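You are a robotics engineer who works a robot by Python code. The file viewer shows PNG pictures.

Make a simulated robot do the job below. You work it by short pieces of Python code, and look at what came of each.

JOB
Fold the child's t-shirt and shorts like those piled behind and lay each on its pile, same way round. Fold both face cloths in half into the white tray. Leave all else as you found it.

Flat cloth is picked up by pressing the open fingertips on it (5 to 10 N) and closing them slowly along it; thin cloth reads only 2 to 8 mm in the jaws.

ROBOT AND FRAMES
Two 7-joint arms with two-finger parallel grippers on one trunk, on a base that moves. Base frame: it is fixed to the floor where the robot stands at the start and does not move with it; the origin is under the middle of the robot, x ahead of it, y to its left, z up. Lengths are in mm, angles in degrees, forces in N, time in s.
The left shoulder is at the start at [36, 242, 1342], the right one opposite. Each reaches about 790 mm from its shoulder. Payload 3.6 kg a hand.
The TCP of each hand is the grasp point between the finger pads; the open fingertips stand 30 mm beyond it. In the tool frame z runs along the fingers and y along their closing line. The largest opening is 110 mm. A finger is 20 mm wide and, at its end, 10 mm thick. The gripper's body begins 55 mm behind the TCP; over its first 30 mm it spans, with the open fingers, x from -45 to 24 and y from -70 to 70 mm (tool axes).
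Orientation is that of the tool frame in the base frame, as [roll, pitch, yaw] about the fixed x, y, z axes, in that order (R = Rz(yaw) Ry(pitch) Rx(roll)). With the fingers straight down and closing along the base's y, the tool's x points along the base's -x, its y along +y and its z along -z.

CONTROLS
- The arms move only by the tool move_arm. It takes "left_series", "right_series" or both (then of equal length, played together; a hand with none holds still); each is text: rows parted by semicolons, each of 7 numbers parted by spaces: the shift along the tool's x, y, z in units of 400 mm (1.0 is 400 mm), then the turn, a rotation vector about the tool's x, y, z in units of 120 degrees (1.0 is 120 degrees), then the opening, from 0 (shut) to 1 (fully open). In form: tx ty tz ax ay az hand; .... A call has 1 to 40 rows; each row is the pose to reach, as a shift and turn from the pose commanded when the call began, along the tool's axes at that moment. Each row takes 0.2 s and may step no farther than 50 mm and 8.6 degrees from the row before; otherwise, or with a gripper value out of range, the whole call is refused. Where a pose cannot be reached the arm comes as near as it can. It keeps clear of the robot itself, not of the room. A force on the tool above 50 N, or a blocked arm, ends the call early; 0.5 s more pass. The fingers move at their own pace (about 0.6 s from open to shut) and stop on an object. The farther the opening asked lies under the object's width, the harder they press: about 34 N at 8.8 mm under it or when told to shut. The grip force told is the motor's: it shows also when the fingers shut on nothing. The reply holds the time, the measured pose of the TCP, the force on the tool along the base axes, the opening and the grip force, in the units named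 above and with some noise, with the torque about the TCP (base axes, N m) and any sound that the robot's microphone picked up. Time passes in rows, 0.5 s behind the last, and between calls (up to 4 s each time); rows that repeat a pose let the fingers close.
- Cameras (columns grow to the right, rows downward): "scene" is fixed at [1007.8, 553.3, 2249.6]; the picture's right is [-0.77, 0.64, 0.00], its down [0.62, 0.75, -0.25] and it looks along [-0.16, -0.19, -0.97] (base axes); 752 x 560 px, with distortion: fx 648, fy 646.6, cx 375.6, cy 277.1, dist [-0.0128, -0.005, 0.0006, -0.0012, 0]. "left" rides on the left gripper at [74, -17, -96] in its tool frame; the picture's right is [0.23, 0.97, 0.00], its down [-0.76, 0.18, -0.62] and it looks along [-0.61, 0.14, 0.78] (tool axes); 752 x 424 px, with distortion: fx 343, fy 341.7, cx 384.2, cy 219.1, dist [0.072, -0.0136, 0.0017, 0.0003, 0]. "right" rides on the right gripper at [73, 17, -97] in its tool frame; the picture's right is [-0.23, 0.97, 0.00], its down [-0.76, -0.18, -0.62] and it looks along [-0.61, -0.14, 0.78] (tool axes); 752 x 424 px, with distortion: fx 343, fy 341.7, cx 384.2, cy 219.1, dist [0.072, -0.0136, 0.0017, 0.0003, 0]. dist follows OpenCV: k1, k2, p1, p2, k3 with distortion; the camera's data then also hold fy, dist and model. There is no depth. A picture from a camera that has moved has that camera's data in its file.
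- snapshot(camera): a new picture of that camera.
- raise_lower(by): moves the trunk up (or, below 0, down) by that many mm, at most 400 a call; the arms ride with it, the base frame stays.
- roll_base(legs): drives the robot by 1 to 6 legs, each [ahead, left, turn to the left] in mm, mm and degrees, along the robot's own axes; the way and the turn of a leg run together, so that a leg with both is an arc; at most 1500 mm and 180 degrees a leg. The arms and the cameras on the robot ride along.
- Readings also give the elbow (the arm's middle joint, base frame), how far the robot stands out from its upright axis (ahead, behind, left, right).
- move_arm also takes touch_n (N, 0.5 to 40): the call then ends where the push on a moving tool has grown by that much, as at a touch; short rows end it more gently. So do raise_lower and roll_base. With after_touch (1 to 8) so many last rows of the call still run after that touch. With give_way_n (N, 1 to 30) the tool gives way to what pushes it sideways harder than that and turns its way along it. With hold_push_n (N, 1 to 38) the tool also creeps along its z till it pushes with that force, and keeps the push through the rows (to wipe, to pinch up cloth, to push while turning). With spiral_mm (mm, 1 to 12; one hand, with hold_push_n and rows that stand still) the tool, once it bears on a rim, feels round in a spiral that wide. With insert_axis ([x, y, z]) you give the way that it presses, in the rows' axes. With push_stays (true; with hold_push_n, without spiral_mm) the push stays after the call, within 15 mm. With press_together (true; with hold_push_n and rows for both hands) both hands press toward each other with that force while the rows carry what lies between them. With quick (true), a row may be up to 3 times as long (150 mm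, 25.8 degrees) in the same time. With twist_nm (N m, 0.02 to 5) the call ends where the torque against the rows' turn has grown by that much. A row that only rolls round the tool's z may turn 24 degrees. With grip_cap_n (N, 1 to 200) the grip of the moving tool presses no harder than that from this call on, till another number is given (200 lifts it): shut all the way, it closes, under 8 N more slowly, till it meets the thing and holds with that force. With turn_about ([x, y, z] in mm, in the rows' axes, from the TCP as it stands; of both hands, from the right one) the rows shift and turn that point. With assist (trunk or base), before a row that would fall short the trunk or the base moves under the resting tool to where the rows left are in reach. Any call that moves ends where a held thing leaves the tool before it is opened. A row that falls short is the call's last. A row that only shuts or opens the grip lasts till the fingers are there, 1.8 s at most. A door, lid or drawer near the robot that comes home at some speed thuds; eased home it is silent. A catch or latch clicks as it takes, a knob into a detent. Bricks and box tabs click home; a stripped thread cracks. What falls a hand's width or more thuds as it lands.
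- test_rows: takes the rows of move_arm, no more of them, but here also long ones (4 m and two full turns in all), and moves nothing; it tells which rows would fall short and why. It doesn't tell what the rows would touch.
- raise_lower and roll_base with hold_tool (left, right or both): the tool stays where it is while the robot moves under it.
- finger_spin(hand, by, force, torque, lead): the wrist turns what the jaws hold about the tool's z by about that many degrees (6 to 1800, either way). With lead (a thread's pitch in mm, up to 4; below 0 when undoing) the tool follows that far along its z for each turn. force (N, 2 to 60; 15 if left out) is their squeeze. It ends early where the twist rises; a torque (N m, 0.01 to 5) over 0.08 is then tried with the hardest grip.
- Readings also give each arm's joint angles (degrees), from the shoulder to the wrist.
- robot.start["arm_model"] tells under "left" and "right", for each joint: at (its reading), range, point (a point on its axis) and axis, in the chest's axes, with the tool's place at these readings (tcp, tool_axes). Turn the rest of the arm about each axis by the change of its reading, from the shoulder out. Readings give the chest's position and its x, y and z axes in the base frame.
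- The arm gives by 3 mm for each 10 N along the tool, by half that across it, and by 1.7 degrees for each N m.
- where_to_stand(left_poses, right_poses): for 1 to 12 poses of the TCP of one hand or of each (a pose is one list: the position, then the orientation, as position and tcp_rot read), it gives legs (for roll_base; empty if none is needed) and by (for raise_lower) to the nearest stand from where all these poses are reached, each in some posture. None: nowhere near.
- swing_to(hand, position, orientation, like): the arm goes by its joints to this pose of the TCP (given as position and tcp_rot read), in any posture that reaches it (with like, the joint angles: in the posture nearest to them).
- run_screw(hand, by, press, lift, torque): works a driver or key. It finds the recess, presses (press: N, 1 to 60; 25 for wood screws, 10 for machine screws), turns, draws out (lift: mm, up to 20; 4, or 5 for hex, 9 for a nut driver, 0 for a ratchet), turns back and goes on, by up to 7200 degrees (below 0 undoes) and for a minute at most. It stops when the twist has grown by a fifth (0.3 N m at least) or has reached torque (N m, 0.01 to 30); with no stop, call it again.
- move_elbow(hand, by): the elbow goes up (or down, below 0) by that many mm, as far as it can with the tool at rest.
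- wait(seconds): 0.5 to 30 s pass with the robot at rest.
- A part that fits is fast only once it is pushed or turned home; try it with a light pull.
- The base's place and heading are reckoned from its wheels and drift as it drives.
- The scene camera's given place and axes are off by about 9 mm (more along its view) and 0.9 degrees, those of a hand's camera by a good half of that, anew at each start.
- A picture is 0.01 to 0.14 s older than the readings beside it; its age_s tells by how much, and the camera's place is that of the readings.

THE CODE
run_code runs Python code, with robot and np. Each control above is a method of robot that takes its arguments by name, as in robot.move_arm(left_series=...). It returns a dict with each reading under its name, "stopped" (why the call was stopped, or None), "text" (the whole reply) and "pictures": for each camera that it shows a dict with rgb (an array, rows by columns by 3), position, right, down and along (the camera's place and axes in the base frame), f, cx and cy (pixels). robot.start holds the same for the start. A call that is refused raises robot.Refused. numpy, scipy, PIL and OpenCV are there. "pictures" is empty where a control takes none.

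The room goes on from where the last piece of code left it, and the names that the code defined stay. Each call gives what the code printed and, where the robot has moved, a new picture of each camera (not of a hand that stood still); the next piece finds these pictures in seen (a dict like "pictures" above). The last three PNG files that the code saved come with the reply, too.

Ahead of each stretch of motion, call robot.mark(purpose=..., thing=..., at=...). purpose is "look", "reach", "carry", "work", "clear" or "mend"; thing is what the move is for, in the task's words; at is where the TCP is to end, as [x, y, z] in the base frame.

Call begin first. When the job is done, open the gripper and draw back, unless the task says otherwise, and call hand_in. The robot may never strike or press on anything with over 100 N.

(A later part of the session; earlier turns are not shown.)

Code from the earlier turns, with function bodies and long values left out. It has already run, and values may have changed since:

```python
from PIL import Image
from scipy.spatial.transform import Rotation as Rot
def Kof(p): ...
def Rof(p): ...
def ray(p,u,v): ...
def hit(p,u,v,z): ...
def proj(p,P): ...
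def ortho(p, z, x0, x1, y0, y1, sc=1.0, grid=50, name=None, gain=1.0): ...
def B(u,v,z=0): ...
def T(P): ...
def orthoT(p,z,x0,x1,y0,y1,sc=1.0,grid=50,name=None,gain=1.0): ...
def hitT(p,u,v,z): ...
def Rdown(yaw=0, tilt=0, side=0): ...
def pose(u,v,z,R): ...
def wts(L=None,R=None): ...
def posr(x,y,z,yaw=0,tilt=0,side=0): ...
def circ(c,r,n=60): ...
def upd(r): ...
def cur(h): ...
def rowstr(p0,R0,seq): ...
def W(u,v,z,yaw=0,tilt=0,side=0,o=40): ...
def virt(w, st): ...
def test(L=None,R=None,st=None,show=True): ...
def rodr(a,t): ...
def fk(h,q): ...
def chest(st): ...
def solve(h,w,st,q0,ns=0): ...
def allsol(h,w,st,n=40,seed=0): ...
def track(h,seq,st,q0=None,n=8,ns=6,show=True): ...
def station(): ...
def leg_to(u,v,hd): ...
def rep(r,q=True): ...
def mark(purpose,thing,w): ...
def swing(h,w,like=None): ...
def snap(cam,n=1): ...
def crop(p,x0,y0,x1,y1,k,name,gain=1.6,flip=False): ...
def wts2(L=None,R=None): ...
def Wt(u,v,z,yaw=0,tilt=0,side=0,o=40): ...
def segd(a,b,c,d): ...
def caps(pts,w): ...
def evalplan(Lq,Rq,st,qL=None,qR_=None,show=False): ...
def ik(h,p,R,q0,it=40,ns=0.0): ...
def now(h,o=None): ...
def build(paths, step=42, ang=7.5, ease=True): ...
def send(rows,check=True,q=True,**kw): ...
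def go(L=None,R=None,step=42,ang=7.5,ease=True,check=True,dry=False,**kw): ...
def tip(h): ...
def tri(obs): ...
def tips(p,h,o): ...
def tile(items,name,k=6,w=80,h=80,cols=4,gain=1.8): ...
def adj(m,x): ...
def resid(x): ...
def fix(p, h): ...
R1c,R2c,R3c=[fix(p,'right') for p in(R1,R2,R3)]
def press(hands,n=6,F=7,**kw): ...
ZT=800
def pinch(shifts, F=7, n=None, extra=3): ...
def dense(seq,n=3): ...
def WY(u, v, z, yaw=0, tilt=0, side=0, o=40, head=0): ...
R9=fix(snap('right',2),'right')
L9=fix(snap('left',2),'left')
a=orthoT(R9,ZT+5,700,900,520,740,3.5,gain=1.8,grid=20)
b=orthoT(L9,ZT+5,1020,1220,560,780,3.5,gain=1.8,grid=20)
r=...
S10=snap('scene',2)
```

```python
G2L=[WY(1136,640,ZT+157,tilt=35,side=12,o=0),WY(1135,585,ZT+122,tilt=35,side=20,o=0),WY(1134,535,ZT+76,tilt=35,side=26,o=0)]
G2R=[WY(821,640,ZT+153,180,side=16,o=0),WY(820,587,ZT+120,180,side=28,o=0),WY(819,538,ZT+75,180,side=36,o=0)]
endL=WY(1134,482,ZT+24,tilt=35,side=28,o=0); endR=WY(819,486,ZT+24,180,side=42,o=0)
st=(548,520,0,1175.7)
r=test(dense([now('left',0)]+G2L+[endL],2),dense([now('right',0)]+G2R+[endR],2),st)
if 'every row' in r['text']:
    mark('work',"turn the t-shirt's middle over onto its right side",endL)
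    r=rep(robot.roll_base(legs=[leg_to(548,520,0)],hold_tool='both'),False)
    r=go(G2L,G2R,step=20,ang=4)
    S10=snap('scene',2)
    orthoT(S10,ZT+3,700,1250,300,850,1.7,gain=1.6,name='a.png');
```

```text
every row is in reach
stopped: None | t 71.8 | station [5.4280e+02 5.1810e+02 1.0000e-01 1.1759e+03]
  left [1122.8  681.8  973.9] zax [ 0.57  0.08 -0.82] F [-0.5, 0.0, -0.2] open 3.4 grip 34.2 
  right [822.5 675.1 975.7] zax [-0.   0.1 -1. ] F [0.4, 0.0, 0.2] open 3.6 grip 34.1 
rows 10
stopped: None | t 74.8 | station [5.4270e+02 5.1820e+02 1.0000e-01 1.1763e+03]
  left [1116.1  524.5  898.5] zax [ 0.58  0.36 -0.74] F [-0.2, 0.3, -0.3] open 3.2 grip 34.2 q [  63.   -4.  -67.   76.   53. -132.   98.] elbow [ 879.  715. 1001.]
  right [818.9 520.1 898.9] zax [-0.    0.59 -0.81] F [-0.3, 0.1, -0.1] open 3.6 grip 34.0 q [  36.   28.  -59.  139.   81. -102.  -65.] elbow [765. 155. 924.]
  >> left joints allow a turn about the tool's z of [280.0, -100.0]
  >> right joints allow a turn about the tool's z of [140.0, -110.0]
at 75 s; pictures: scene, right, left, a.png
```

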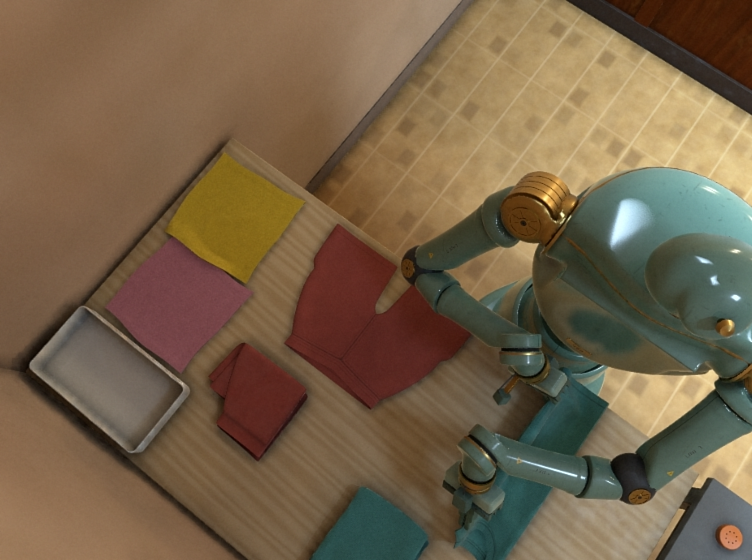

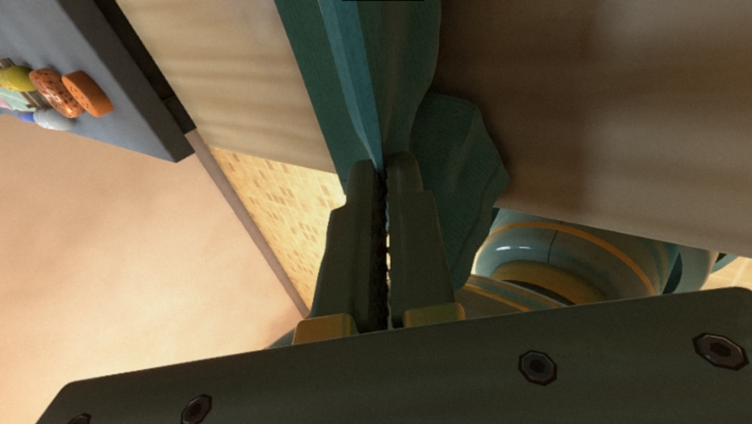

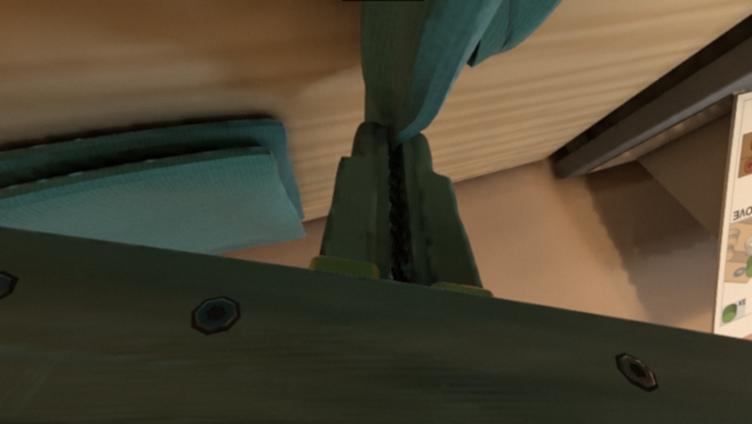

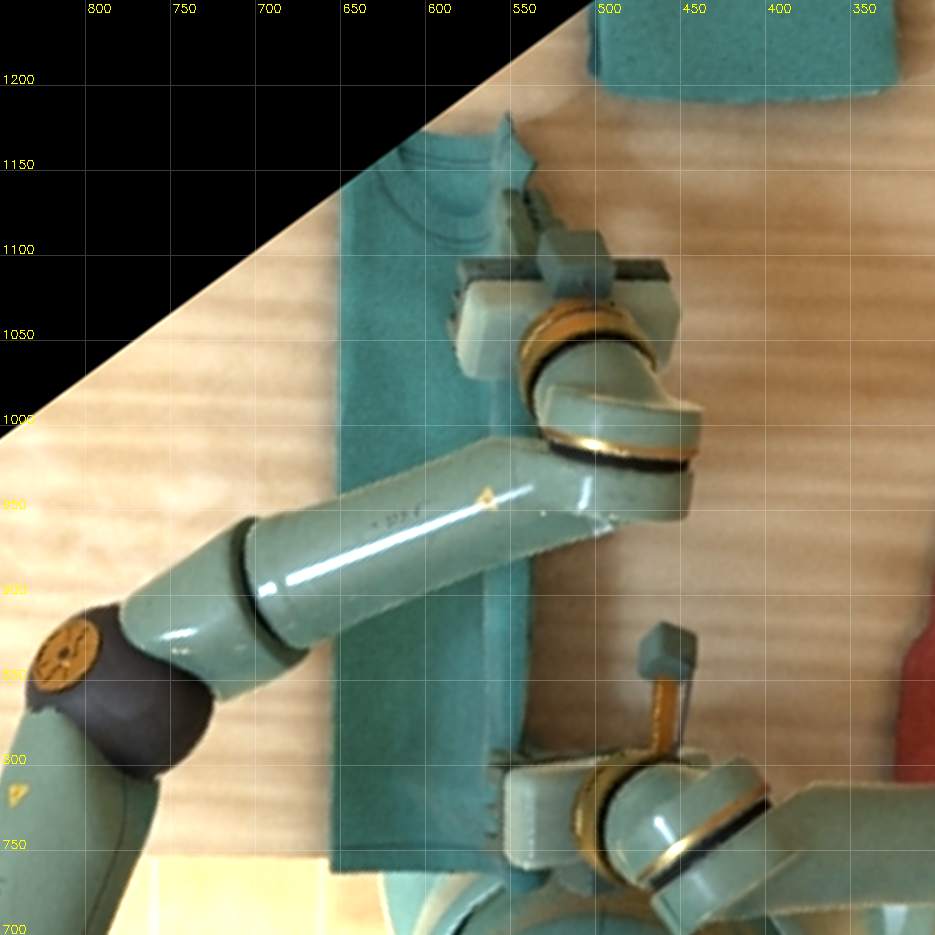

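```python
r=go([WY(1134,508,ZT+64,tilt=35,side=28,o=0),WY(1134,490,ZT+45,tilt=35,side=29,o=0),WY(1134,480,ZT+26,tilt=35,side=30,o=0)],
     [WY(819,510,ZT+64,180,side=39,o=0),WY(819,493,ZT+45,180,side=42,o=0),WY(819,483,ZT+24,180,side=44,o=0)],step=13,ang=4)
S10=snap('scene',2)
orthoT(S10,ZT+8,700,1250,300,850,1.7,gain=1.6,name='a.png');
```

```text
rows 7
stopped: None | t 77.6 | station [5.4270e+02 5.1820e+02 1.0000e-01 1.1759e+03]
  left [1117.1  467.4  847.6] zax [ 0.57  0.41 -0.71] F [-0.4, 0.3, 0.1] open 3.2 grip 33.6 q [  66.  -18.  -76.   49.   45. -116.   93.] elbow [ 866.  639. 1020.]
  right [818.5 462.2 846.8] zax [ 0.01  0.69 -0.72] F [-0.1, 0.2, 0.3] open 3.6 grip 34.2 q [ 17.  43. -48. 137.  76. -77. -96.] elbow [677.  83. 935.]
  >> left joints allow a turn about the tool's z of [270.0, -90.0]
  >> right joints allow a turn about the tool's z of [270.0, -80.0]
at 78 s; pictures: scene, right, left, a.png
```

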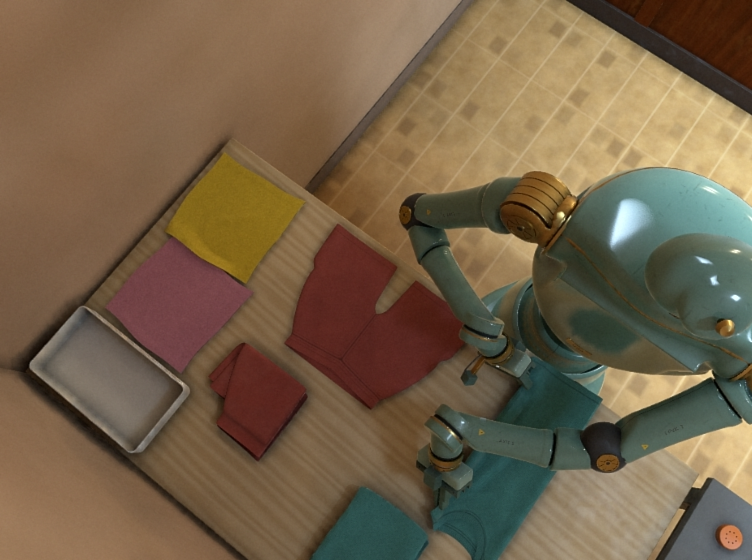

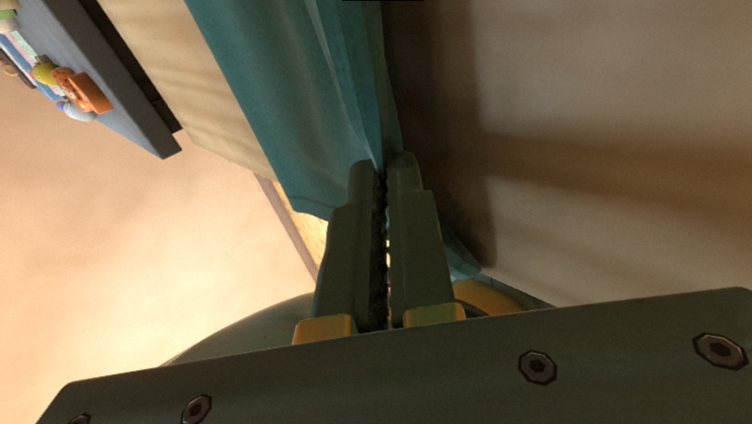

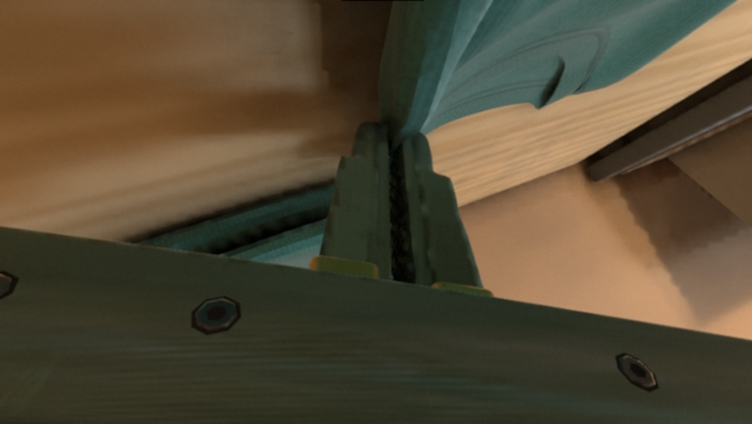

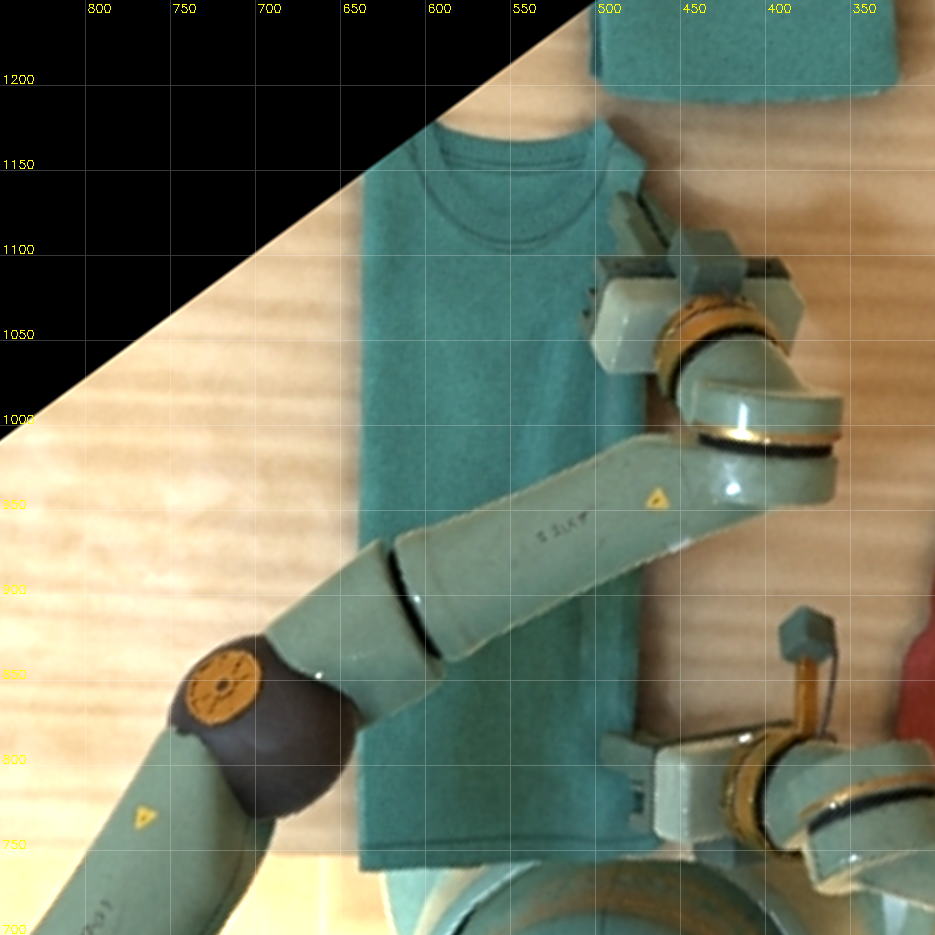

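```python
def along(w,d,o=None): return (w[0]+w[1].apply([0,0,d]),w[1],w[2] if o is None else o)
def withO(w,o): return (w[0],w[1],o)
mark('clear',"t-shirt's folded edge",WY(1100,460,ZT+70,tilt=35,side=25))
a=WY(1134,478,ZT+18,tilt=35,side=30,o=0); b=WY(819,480,ZT+17,180,side=44,o=0)
rows={'left':[a,withO(a,10),withO(a,18),along(a,-6,18),along(a,-20,18),along(a,-42,18)],'right':[b,withO(b,10),withO(b,18),along(b,-6,18),along(b,-20,18),along(b,-42,18)]}
r=send(rows,q=False)
HL=WY(953,616,ZT+50,-90,side=-15,o=40); HR=WY(953,492,ZT+50,90,side=15,o=40)
print(evalplan([HL,HL],[HR,HR],station(),show=True))
rows=go([WY(1075,520,ZT+95,-25,tilt=25,side=10,o=30),WY(1000,620,ZT+85,-70,tilt=8,side=-12,o=40),HL],[WY(830,440,ZT+80,155,side=28,o=30),WY(900,460,ZT+80,110,side=18,o=40),HR],dry=True)
```

```text
stopped: None | t 88.9 | station [5.4270e+02 5.1820e+02 1.0000e-01 1.1759e+03]
  left [1093.3  448.9  868.7] zax [ 0.57  0.41 -0.71] F [-0.3, -0.2, -0.2] open 18.3 grip 0.0 
  right [818.9 430.3 869.1] zax [-0.01  0.7  -0.72] F [-0.2, 0.2, -0.4] open 18.5 grip 0.0 
  >> left joints allow a turn about the tool's z of [280.0, -80.0]
  >> right joints allow a turn about the tool's z of [270.0, -70.0]
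left [953. 624. 879.] q [  57.   35.  -67.  108.  102. -103.    7.] err 0/0 elbow [ 805.  920. 1029.] wrist [ 953.  673. 1063.]
left [953. 624. 879.] q [  59.   36.  -69.  108.  102. -101.    6.] err 0/0 elbow [ 808.  922. 1037.] wrist [ 953.  673. 1063.]
right [953. 484. 879.] q [  53.   22.  -62.  102.   99. -113.   15.] err 0/0 elbow [820. 186. 997.] wrist [ 953.  435. 1062.]
right [953. 484. 879.] q [  57.   23.  -67.  102.   99. -108.   14.] err 0/0 elbow [ 828.  179. 1012.] wrist [ 953.  435. 1062.]
(0, 91, 181, 36)
rows 14
right hand would fall short: row 3, 4, 5 (row 3: joint 4 at its end (1 is at the shoulder); short by 11.0 mm and 7.0 degrees; the last pose is in reach with the trunk moved by -150.0 mm; with assist the robot looks for a place from which the rows are in reach)
at 89 s; pictures: scene, right, left
```

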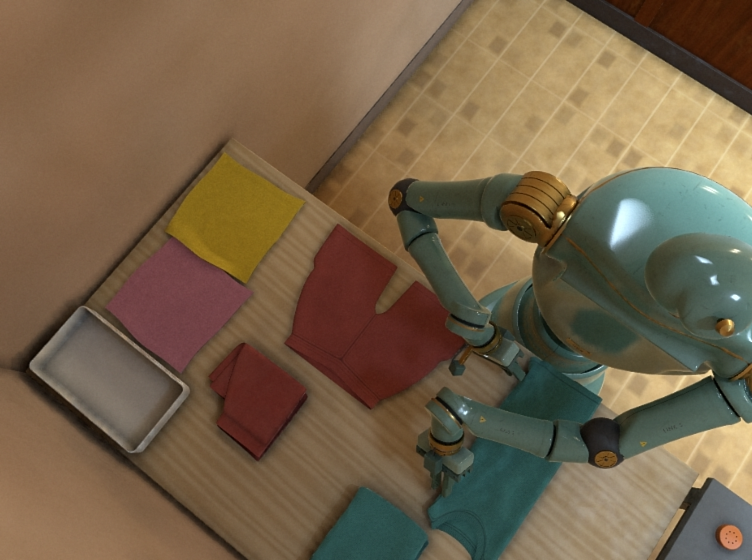

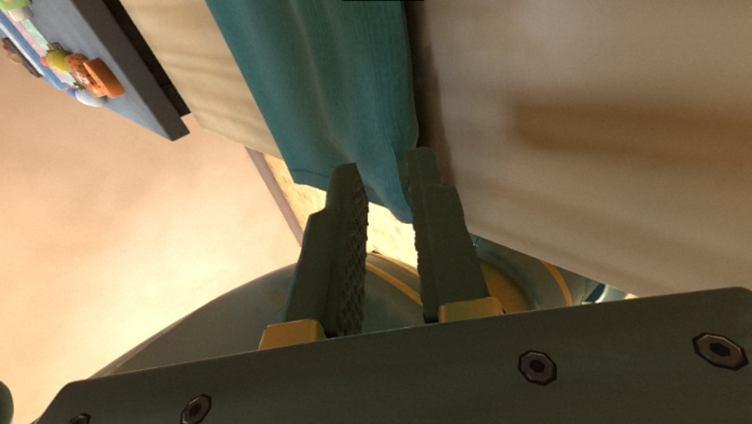

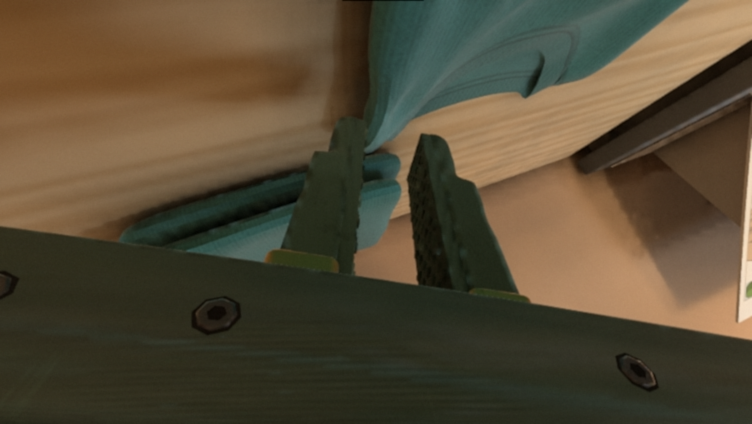

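```python
def WH(u,v,z,yaw=0,side=0,tilt=0,o=0,head=0):
    # lean sideways first, then tilt the whole hand forward about the v axis
    Rz=Rot.from_euler('z',13.9,degrees=True)
    R=Rot.from_euler('z',head,degrees=True)*Rz*Rot.from_euler('y',-tilt,degrees=True)*Rz.inv()*Rdown(yaw,0,side)
    return (B(u,v,z)-R.apply([0,0,30]),R,o)
def pairH(u,vc,z,tilt,half=62,side=10,o=0,head=0):
    d=Rot.from_euler('z',head,degrees=True).apply([0,half,0])
    return WH(u+d[0],vc+d[1],z,-90,-side,tilt,o,head),WH(u-d[0],vc-d[1],z,90,side,tilt,o,head)
seq=[pairH(1030,412,1090,20),pairH(1200,412,1100,50),pairH(1385,412,1080,72),pairH(1330,412,1020,66),pairH(1250,412,930,60),pairH(1200,412,865,55)]
for st in[(615,412,0,1175),(630,412,0,1175),(630,412,0,1130)]:
    print(st,evalplan([a for a,b in seq],[b for a,b in seq],st,[57,35,-67,108,102,-103,7],[57,23,-67,102,99,-108,14],show=(st[0]==630 and st[3]==1175)))
HL,HR=pairH(953,554,ZT+50,0,o=40)
mark('reach',"t-shirt's middle, to fold it in half",HL)
r=go([WY(1075,540,ZT+95,-25,tilt=25,side=8,o=30),WY(1000,625,ZT+85,-70,tilt=8,side=-10,o=40),HL],[WY(865,450,ZT+72,155,side=26,o=30),WY(915,465,ZT+72,110,side=14,o=40),HR])
R9=fix(snap('right',2),'right'); L9=fix(snap('left',2),'left')
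a=orthoT(R9,ZT+5,720,1200,420,700,2,gain=1.8); b=orthoT(L9,ZT+5,720,1200,420,700,2,gain=1.8); c=orthoT(snap('scene',2),ZT+5,720,1200,420,700,2,gain=1.6)
Image.fromarray(np.hstack([b,a,c])).save('a.png')
```

```text
(615, 412, 0, 1175) (0, 76, 157, 25)
left [1020.  479. 1118.] q [  99.   31.  -73.  122.  124. -116.   37.] err 0/0 elbow [ 944.  791. 1216.] wrist [ 956.  512. 1294.]
left [1177.  479. 1119.] q [  86.   28.  -70.  108.   76. -101.   11.] err 0/0 elbow [ 953.  777. 1153.] wrist [1034.  512. 1239.]
left [1357.  479. 1089.] q [ 80.  15. -72.  67.  32. -53. -14.] err 0/0 elbow [ 969.  709. 1115.] wrist [1179.  512. 1147.]
left [1303.  479. 1032.] q [ 72.  21. -71.  82.  33. -64.  -8.] err 0/0 elbow [ 952.  737. 1078.] wrist [1132.  512. 1108.]
left [1224.  479.  945.] q [ 60.  26. -72.  97.  29. -73.   1.] err 0/0 elbow [ 919.  763. 1025.] wrist [1062.  512. 1038.]
left [1176.  479.  882.] q [ 52.  27. -73. 101.  26. -76.   5.] err 0/0 elbow [893. 771. 993.] wrist [1022.  512.  989.]
right [1020.  345. 1118.] q [  98.   31.  -72.  122.  125. -118.   38.] err 0/0 elbow [ 946.   35. 1210.] wrist [ 956.  312. 1294.]
right [1177.  345. 1119.] q [  85.   28.  -69.  108.   75. -102.   10.] err 0/0 elbow [ 954.   50. 1147.] wrist [1034.  312. 1239.]
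right [1357.  345. 1089.] q [ 79.  15. -71.  67.  31. -53. -15.] err 0/0 elbow [ 968.  116. 1112.] wrist [1179.  312. 1147.]
right [1303.  345. 1032.] q [ 71.  20. -70.  82.  33. -65.  -9.] err 0/0 elbow [ 952.   88. 1075.] wrist [1132.  312. 1108.]
right [1224.  345.  945.] q [ 59.  25. -71.  97.  29. -74.   0.] err 0/0 elbow [ 917.   62. 1022.] wrist [1062.  312. 1038.]
right [1176.  345.  882.] q [ 51.  27. -73. 101.  26. -76.   4.] err 0/0 elbow [891.  54. 990.] wrist [1023.  312.  989.]
(630, 412, 0, 1175) (0, 76, 143, 22)
(630, 412, 0, 1130) (0, 76, 145, 27)
rows 14
stopped: None | t 92.2 | station [5.4270e+02 5.1820e+02 1.0000e-01 1.1757e+03]
  left [952.5 620.2 879.9] zax [ 0.   -0.17 -0.99] F [0.1, -0.1, -0.1] open 40.8 grip 0.0 q [  46.   26.  -48.  117.  107. -138.   28.] elbow [812. 880. 953.]
  right [953.5 487.3 879.5] zax [ 0.    0.17 -0.99] F [-0.3, 0.1, 0.4] open 38.9 grip 0.0 q [  64.   23.  -71.  111.  101. -116.   28.] elbow [ 872.  183. 1010.]
  >> left joints allow a turn about the tool's z of [210.0, -150.0]
  >> right joints allow a turn about the tool's z of [150.0, -210.0]
at 92 s; pictures: scene, right, left, a.png
```

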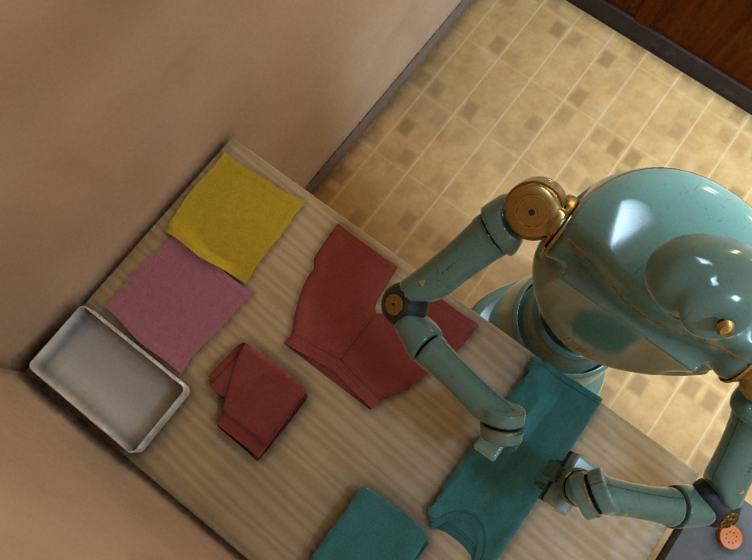

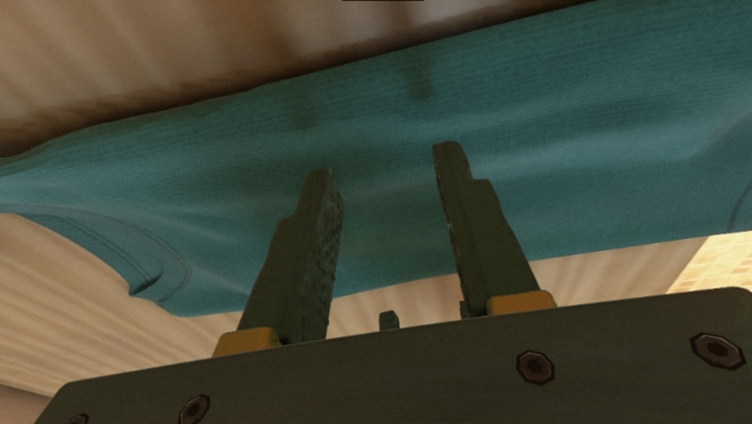

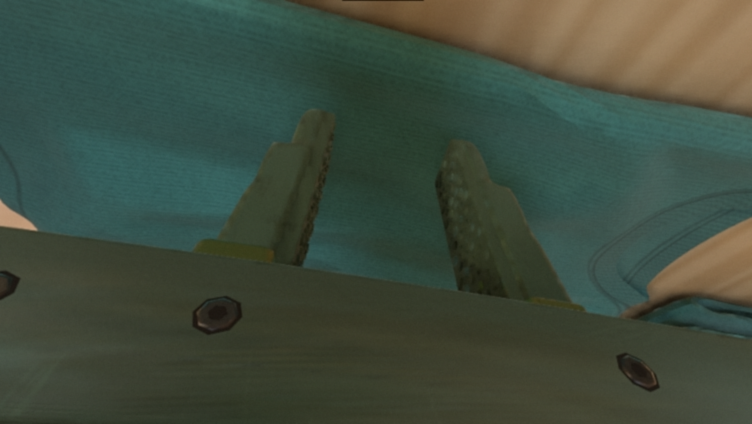

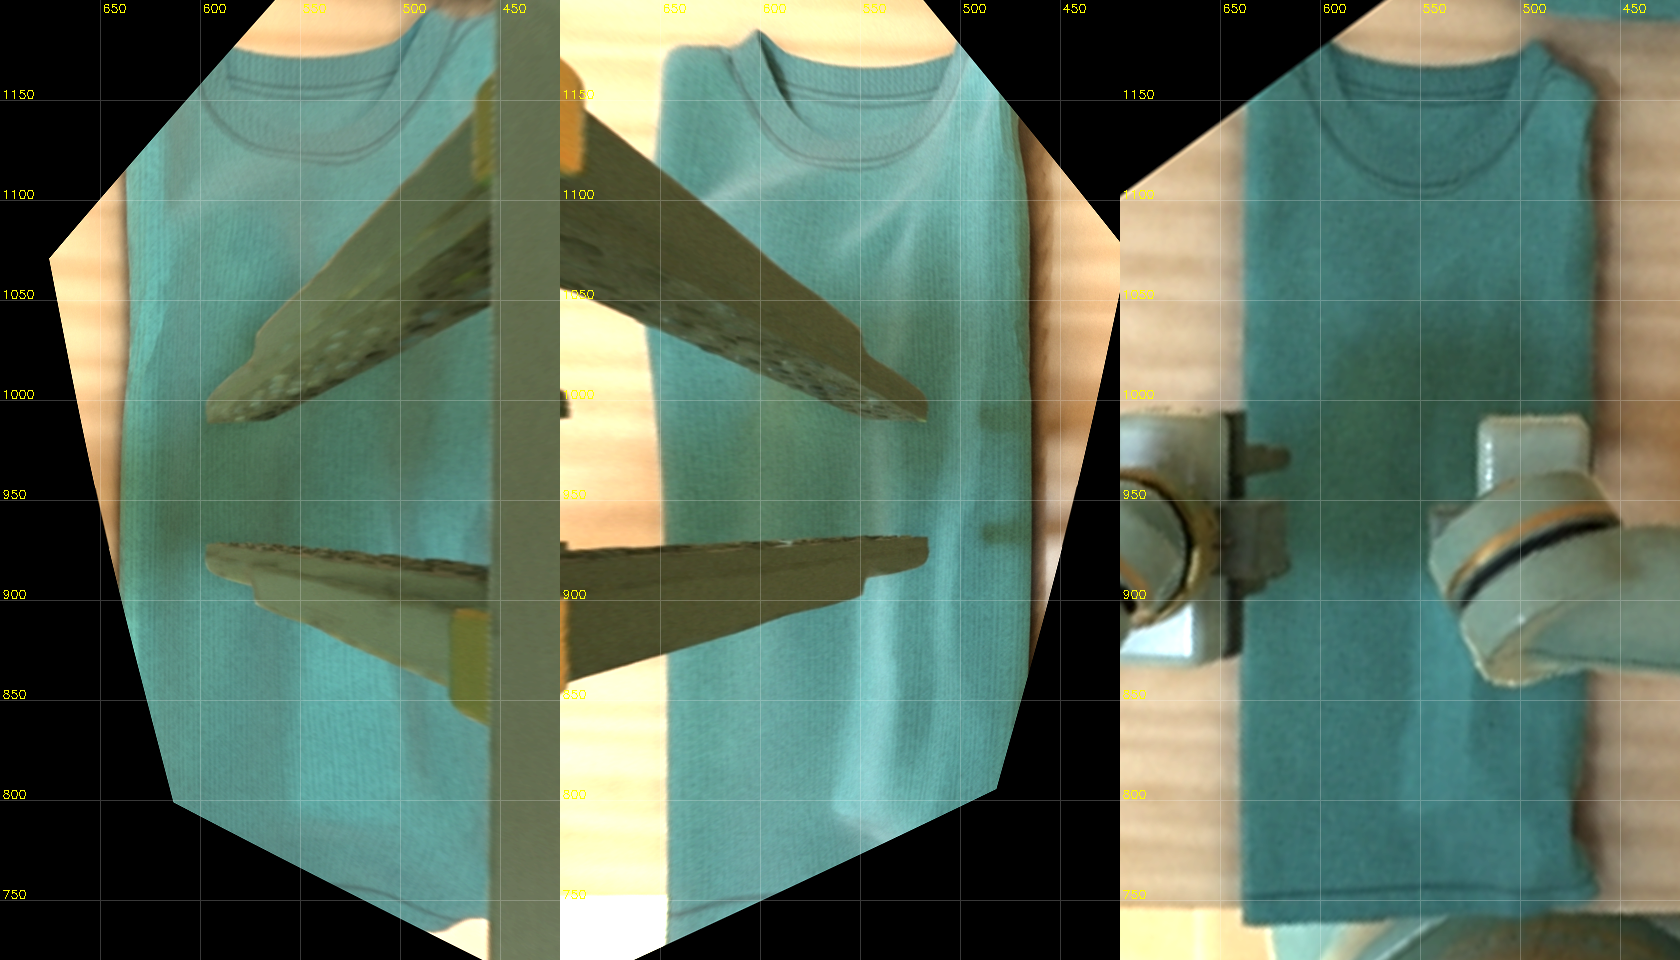

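```python
HL,HR=pairH(954,552,ZT+12,0,half=64,o=40)
r=go([HL],[HR],step=14,q=False)
r=press(['left','right'],7,F=8)
print(tip('left'),tip('right'))
if min(r['left_force'][2],r['right_force'][2])>4:
    r=pinch({'left':(0,0,0),'right':(0,0,0)},F=8,n=7,extra=1)
    print(tip('left'),tip('right'))
```

```text
rows 3
stopped: None | t 93.7 | station [5.4270e+02 5.1820e+02 1.0000e-01 1.1751e+03]
  left [954.5 621.4 841.9] zax [-0.   -0.17 -0.98] F [-0.2, 0.4, 0.1] open 39.8 grip 0.0 
  right [953.4 482.  841.4] zax [-0.    0.18 -0.98] F [-0.2, 0.0, 0.4] open 38.9 grip 0.0 
  >> left joints allow a turn about the tool's z of [200.0, -150.0]
  >> right joints allow a turn about the tool's z of [150.0, -190.0]
stopped: None | t 95.5 | station [5.4270e+02 5.1820e+02 1.0000e-01 1.1754e+03]
  left [953.8 620.8 836.6] zax [ 0.   -0.17 -0.99] F [0.6, 2.1, 8.2] open 39.8 grip 0.0 
  right [953.4 483.8 834.8] zax [ 0.    0.18 -0.98] F [0.2, -1.6, 8.3] open 38.7 grip 0.2 
  >> left joints allow a turn about the tool's z of [190.0, -150.0]
  >> right joints allow a turn about the tool's z of [150.0, -190.0]
[953.78016061 615.60197483 807.04672022] [953.44818182 489.08405268 805.2649046 ]
stopped: None | t 103.3 | station [5.4270e+02 5.1820e+02 1.0000e-01 1.1753e+03]
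  left [954.3 620.1 836.5] zax [-0.   -0.17 -0.99] F [-0.2, 0.2, 7.8] open 7.8 grip 8.1 
  right [953.8 484.8 834.9] zax [-0.    0.17 -0.98] F [-1.0, 0.1, 8.2] open 3.2 grip 33.6 
  >> left joints allow a turn about the tool's z of [190.0, -150.0]
  >> right joints allow a turn about the tool's z of [150.0, -190.0]
[954.26918408 614.94831058 806.94676523] [953.73312166 489.97918197 805.35581241]
at 103 s; pictures: scene, right, left
```

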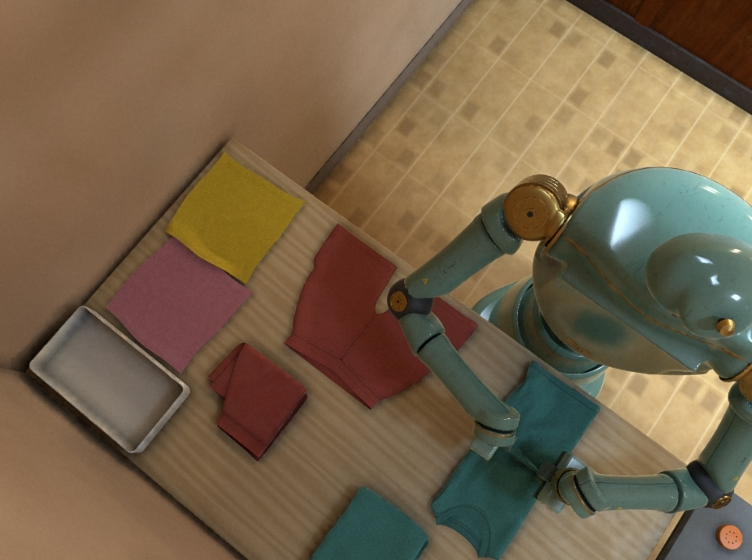

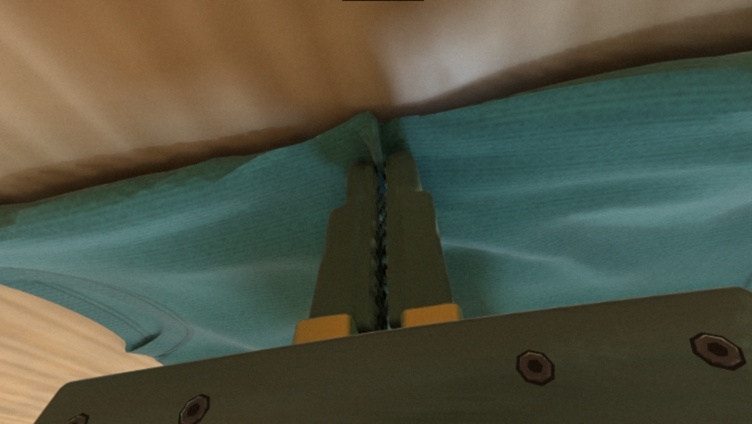

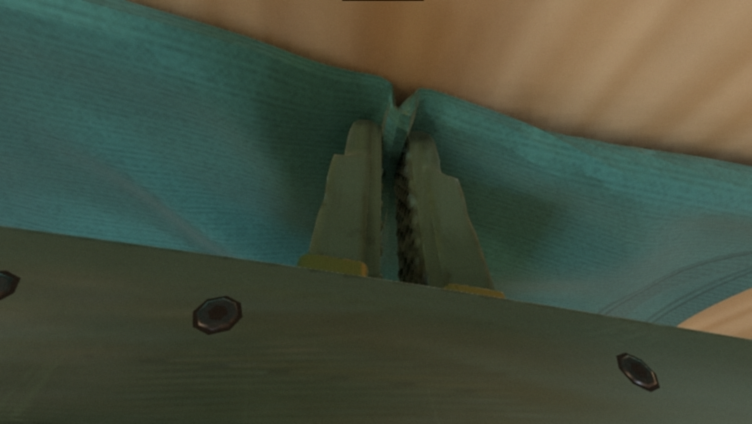

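```python
a=[pairH(954,552.5,ZT+120,0,half=63),pairH(956,552.5,ZT+240,0,half=63),pairH(990,552.5,ZT+285,10,half=63)]
mark('carry',"folded t-shirt",a[-1][0])
r=go([x for x,y in a],[y for x,y in a],step=22,ang=4)
S11=snap('scene',2); crop(S11,440,380,680,560,5,'a.png',1.6)
```

```text
rows 14
stopped: None | t 107.3 | station [5.4270e+02 5.1820e+02 1.0000e-01 1.1758e+03]
  left [ 984.8  621.  1110.6] zax [ 0.17 -0.17 -0.97] F [0.1, 0.0, -0.5] open 7.3 grip 5.9 q [  93.   32.  -59.  116.  139. -135.   41.] elbow [ 900.  904. 1160.]
  right [ 984.7  483.  1110.6] zax [ 0.17  0.18 -0.97] F [-0.4, 0.0, 0.1] open 3.1 grip 33.5 q [ 100.   23.  -67.  110.  133. -126.   40.] elbow [ 920.  182. 1187.]
  >> left joints allow a turn about the tool's z of [230.0, -200.0]
  >> right joints allow a turn about the tool's z of [190.0, -240.0]
at 108 s; pictures: scene, right, left, a.png
```

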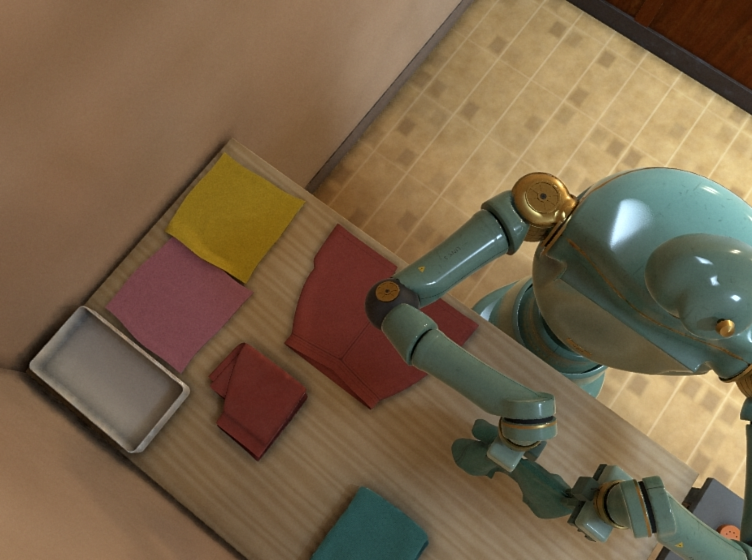

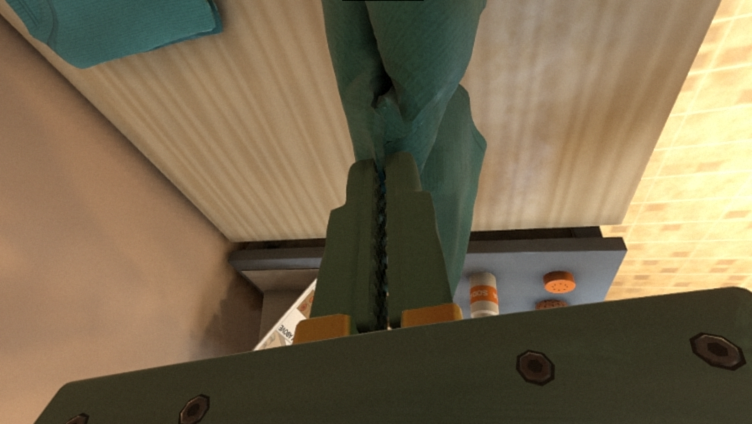

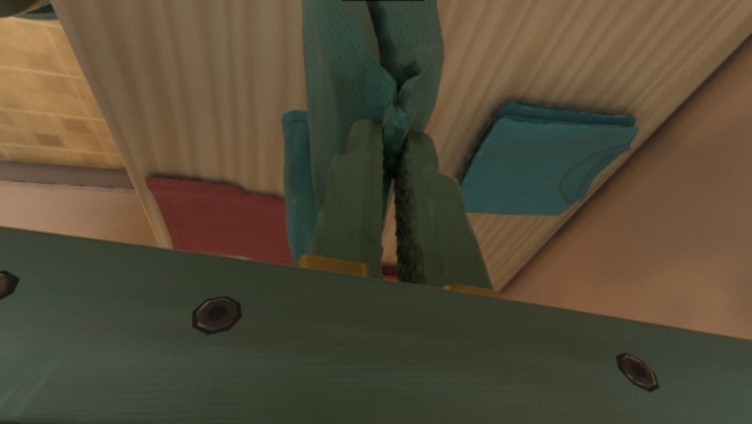

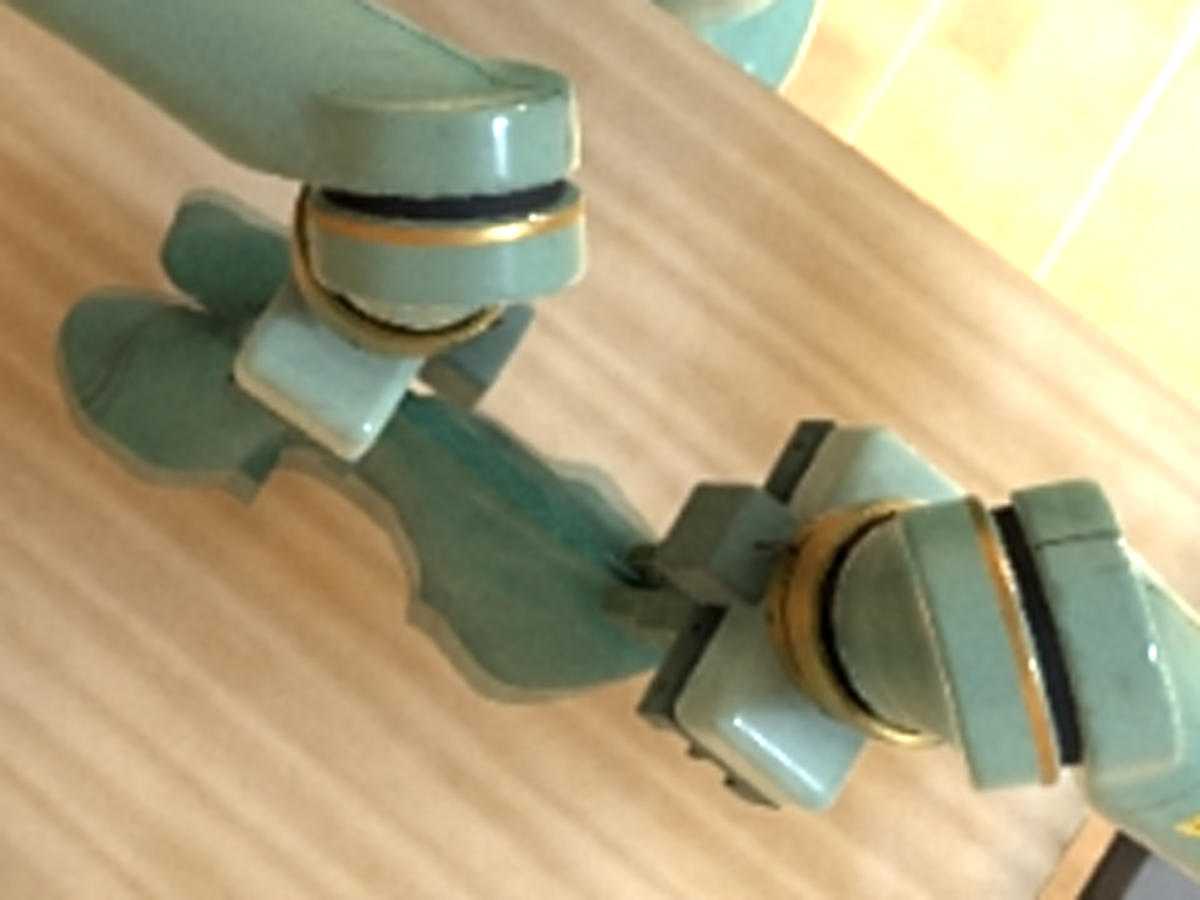

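```python
S11=snap('scene',3)
a=orthoT(S11,875,850,1150,380,760,2.2,gain=1.7)
Image.fromarray(a).save('a.png')
R11=fix(snap('right',2),'right'); L11=fix(snap('left',2),'left')
crop(R11,250,0,550,300,3,'b.png',2.0,True); crop(L11,230,0,530,300,3,'c.png',2.0,True)
for u,v in [(459,85),(486,145),(484,3),(323,3)]: print('R',[np.round(hitT(R11,u,v,z)) for z in (870,920)])
for u,v in [(284,112),(304,112),(303,3),(437,3)]: print('L',[np.round(hitT(L11,u,v,z)) for z in (870,920)])
```

```text
R [array([965., 574., 870.]), array([963., 546., 920.])]
R [array([941., 649., 870.]), array([943., 608., 920.])]
R [array([942., 510., 870.]), array([944., 492., 920.])]
R [array([1069.,  485.,  870.]), array([1051.,  471.,  920.])]
L [array([941., 488., 870.]), array([944., 521., 920.])]
L [array([961., 491., 870.]), array([960., 523., 920.])]
L [array([956., 587., 870.]), array([956., 604., 920.])]
L [array([1062.,  607.,  870.]), array([1046.,  621.,  920.])]
at 110 s; pictures: a.png, b.png, c.png
```

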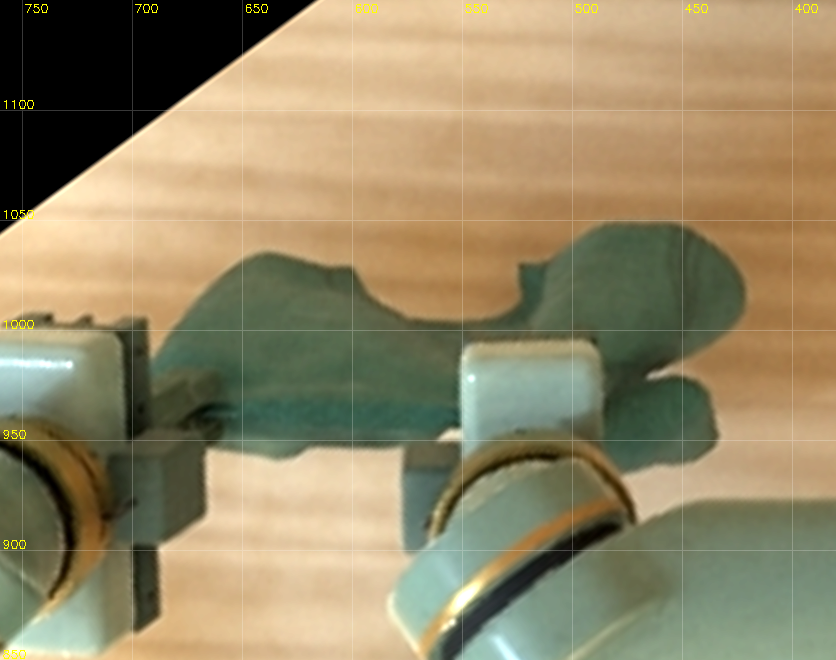

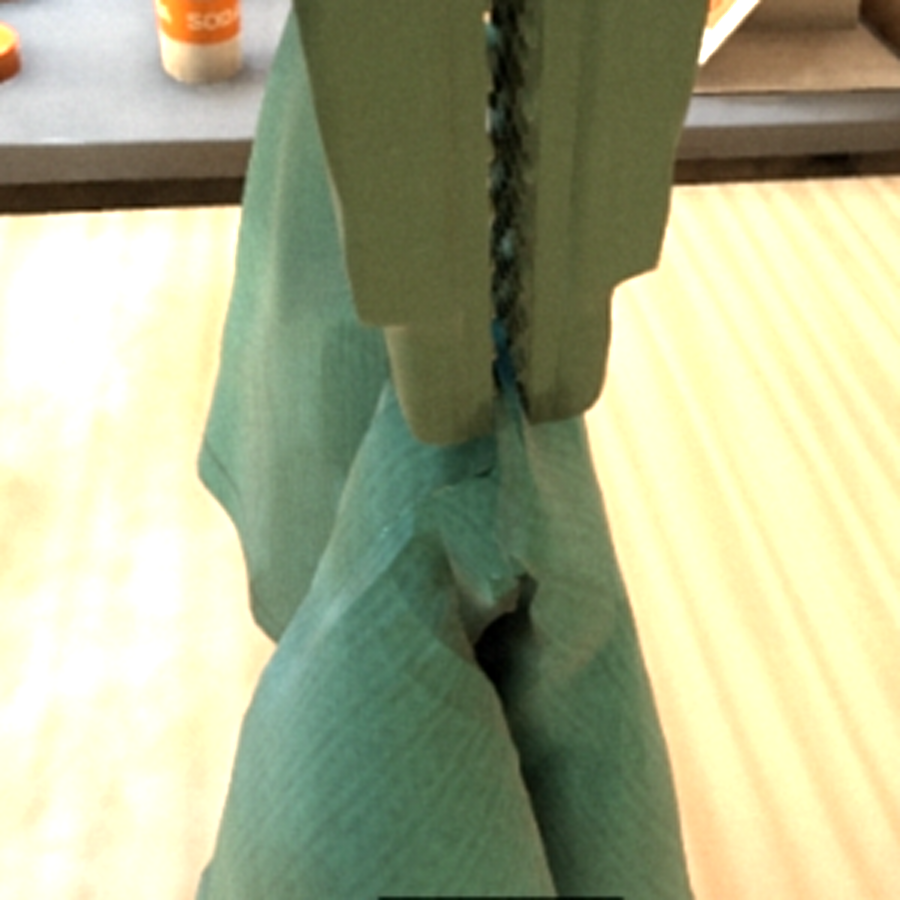

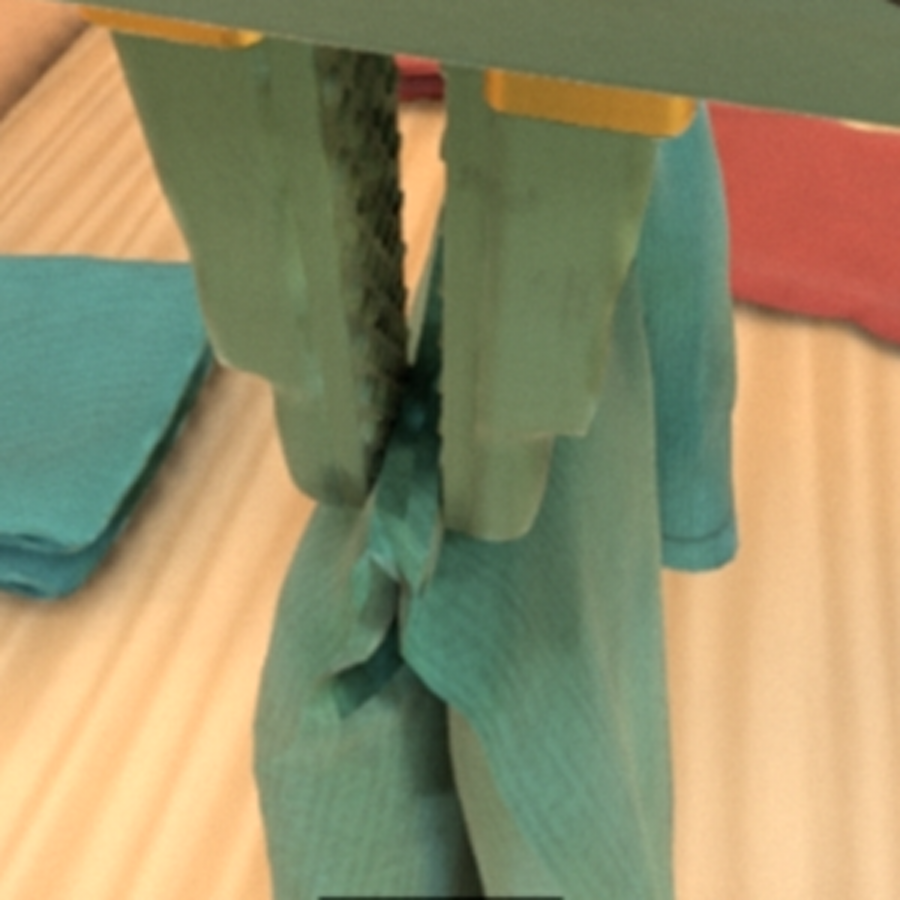

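```python
crop(L11,440,85,660,235,5,'a.png',2.0); crop(R11,0,0,240,90,5,'b.png',2.0)
print('near right',tri([(L11,463,211),(R11,217,31),(R2c,337,130)]))
print('near left',tri([(L11,499,117),(R2c,486,88)]))
print('far right',tri([(L11,560,213),(R11,82,67),(R2c,377,204)]))
print('far left',tri([(L11,637,128),(R2c,488,180)]))
a=orthoT(L11,835,1130,1460,280,560,2.2,gain=1.8); b=orthoT(R2c,835,1130,1460,280,560,2.2,gain=1.8)
Image.fromarray(np.hstack([a,b])).save('c.png')
```

```text
near right (array([1108.1,  422. ,  954.1]), [33.3, 40.0, 65.2])
near left (array([1194.4,  493.4,  835.6]), [1.3, 1.3])
far right (array([1229.9,  426.3,  949.9]), [31.4, 42.9, 68.8])
far left (array([1382.7,  505.2,  840.5]), [1.4, 1.4])
at 110 s; pictures: a.png, b.png, c.png
```

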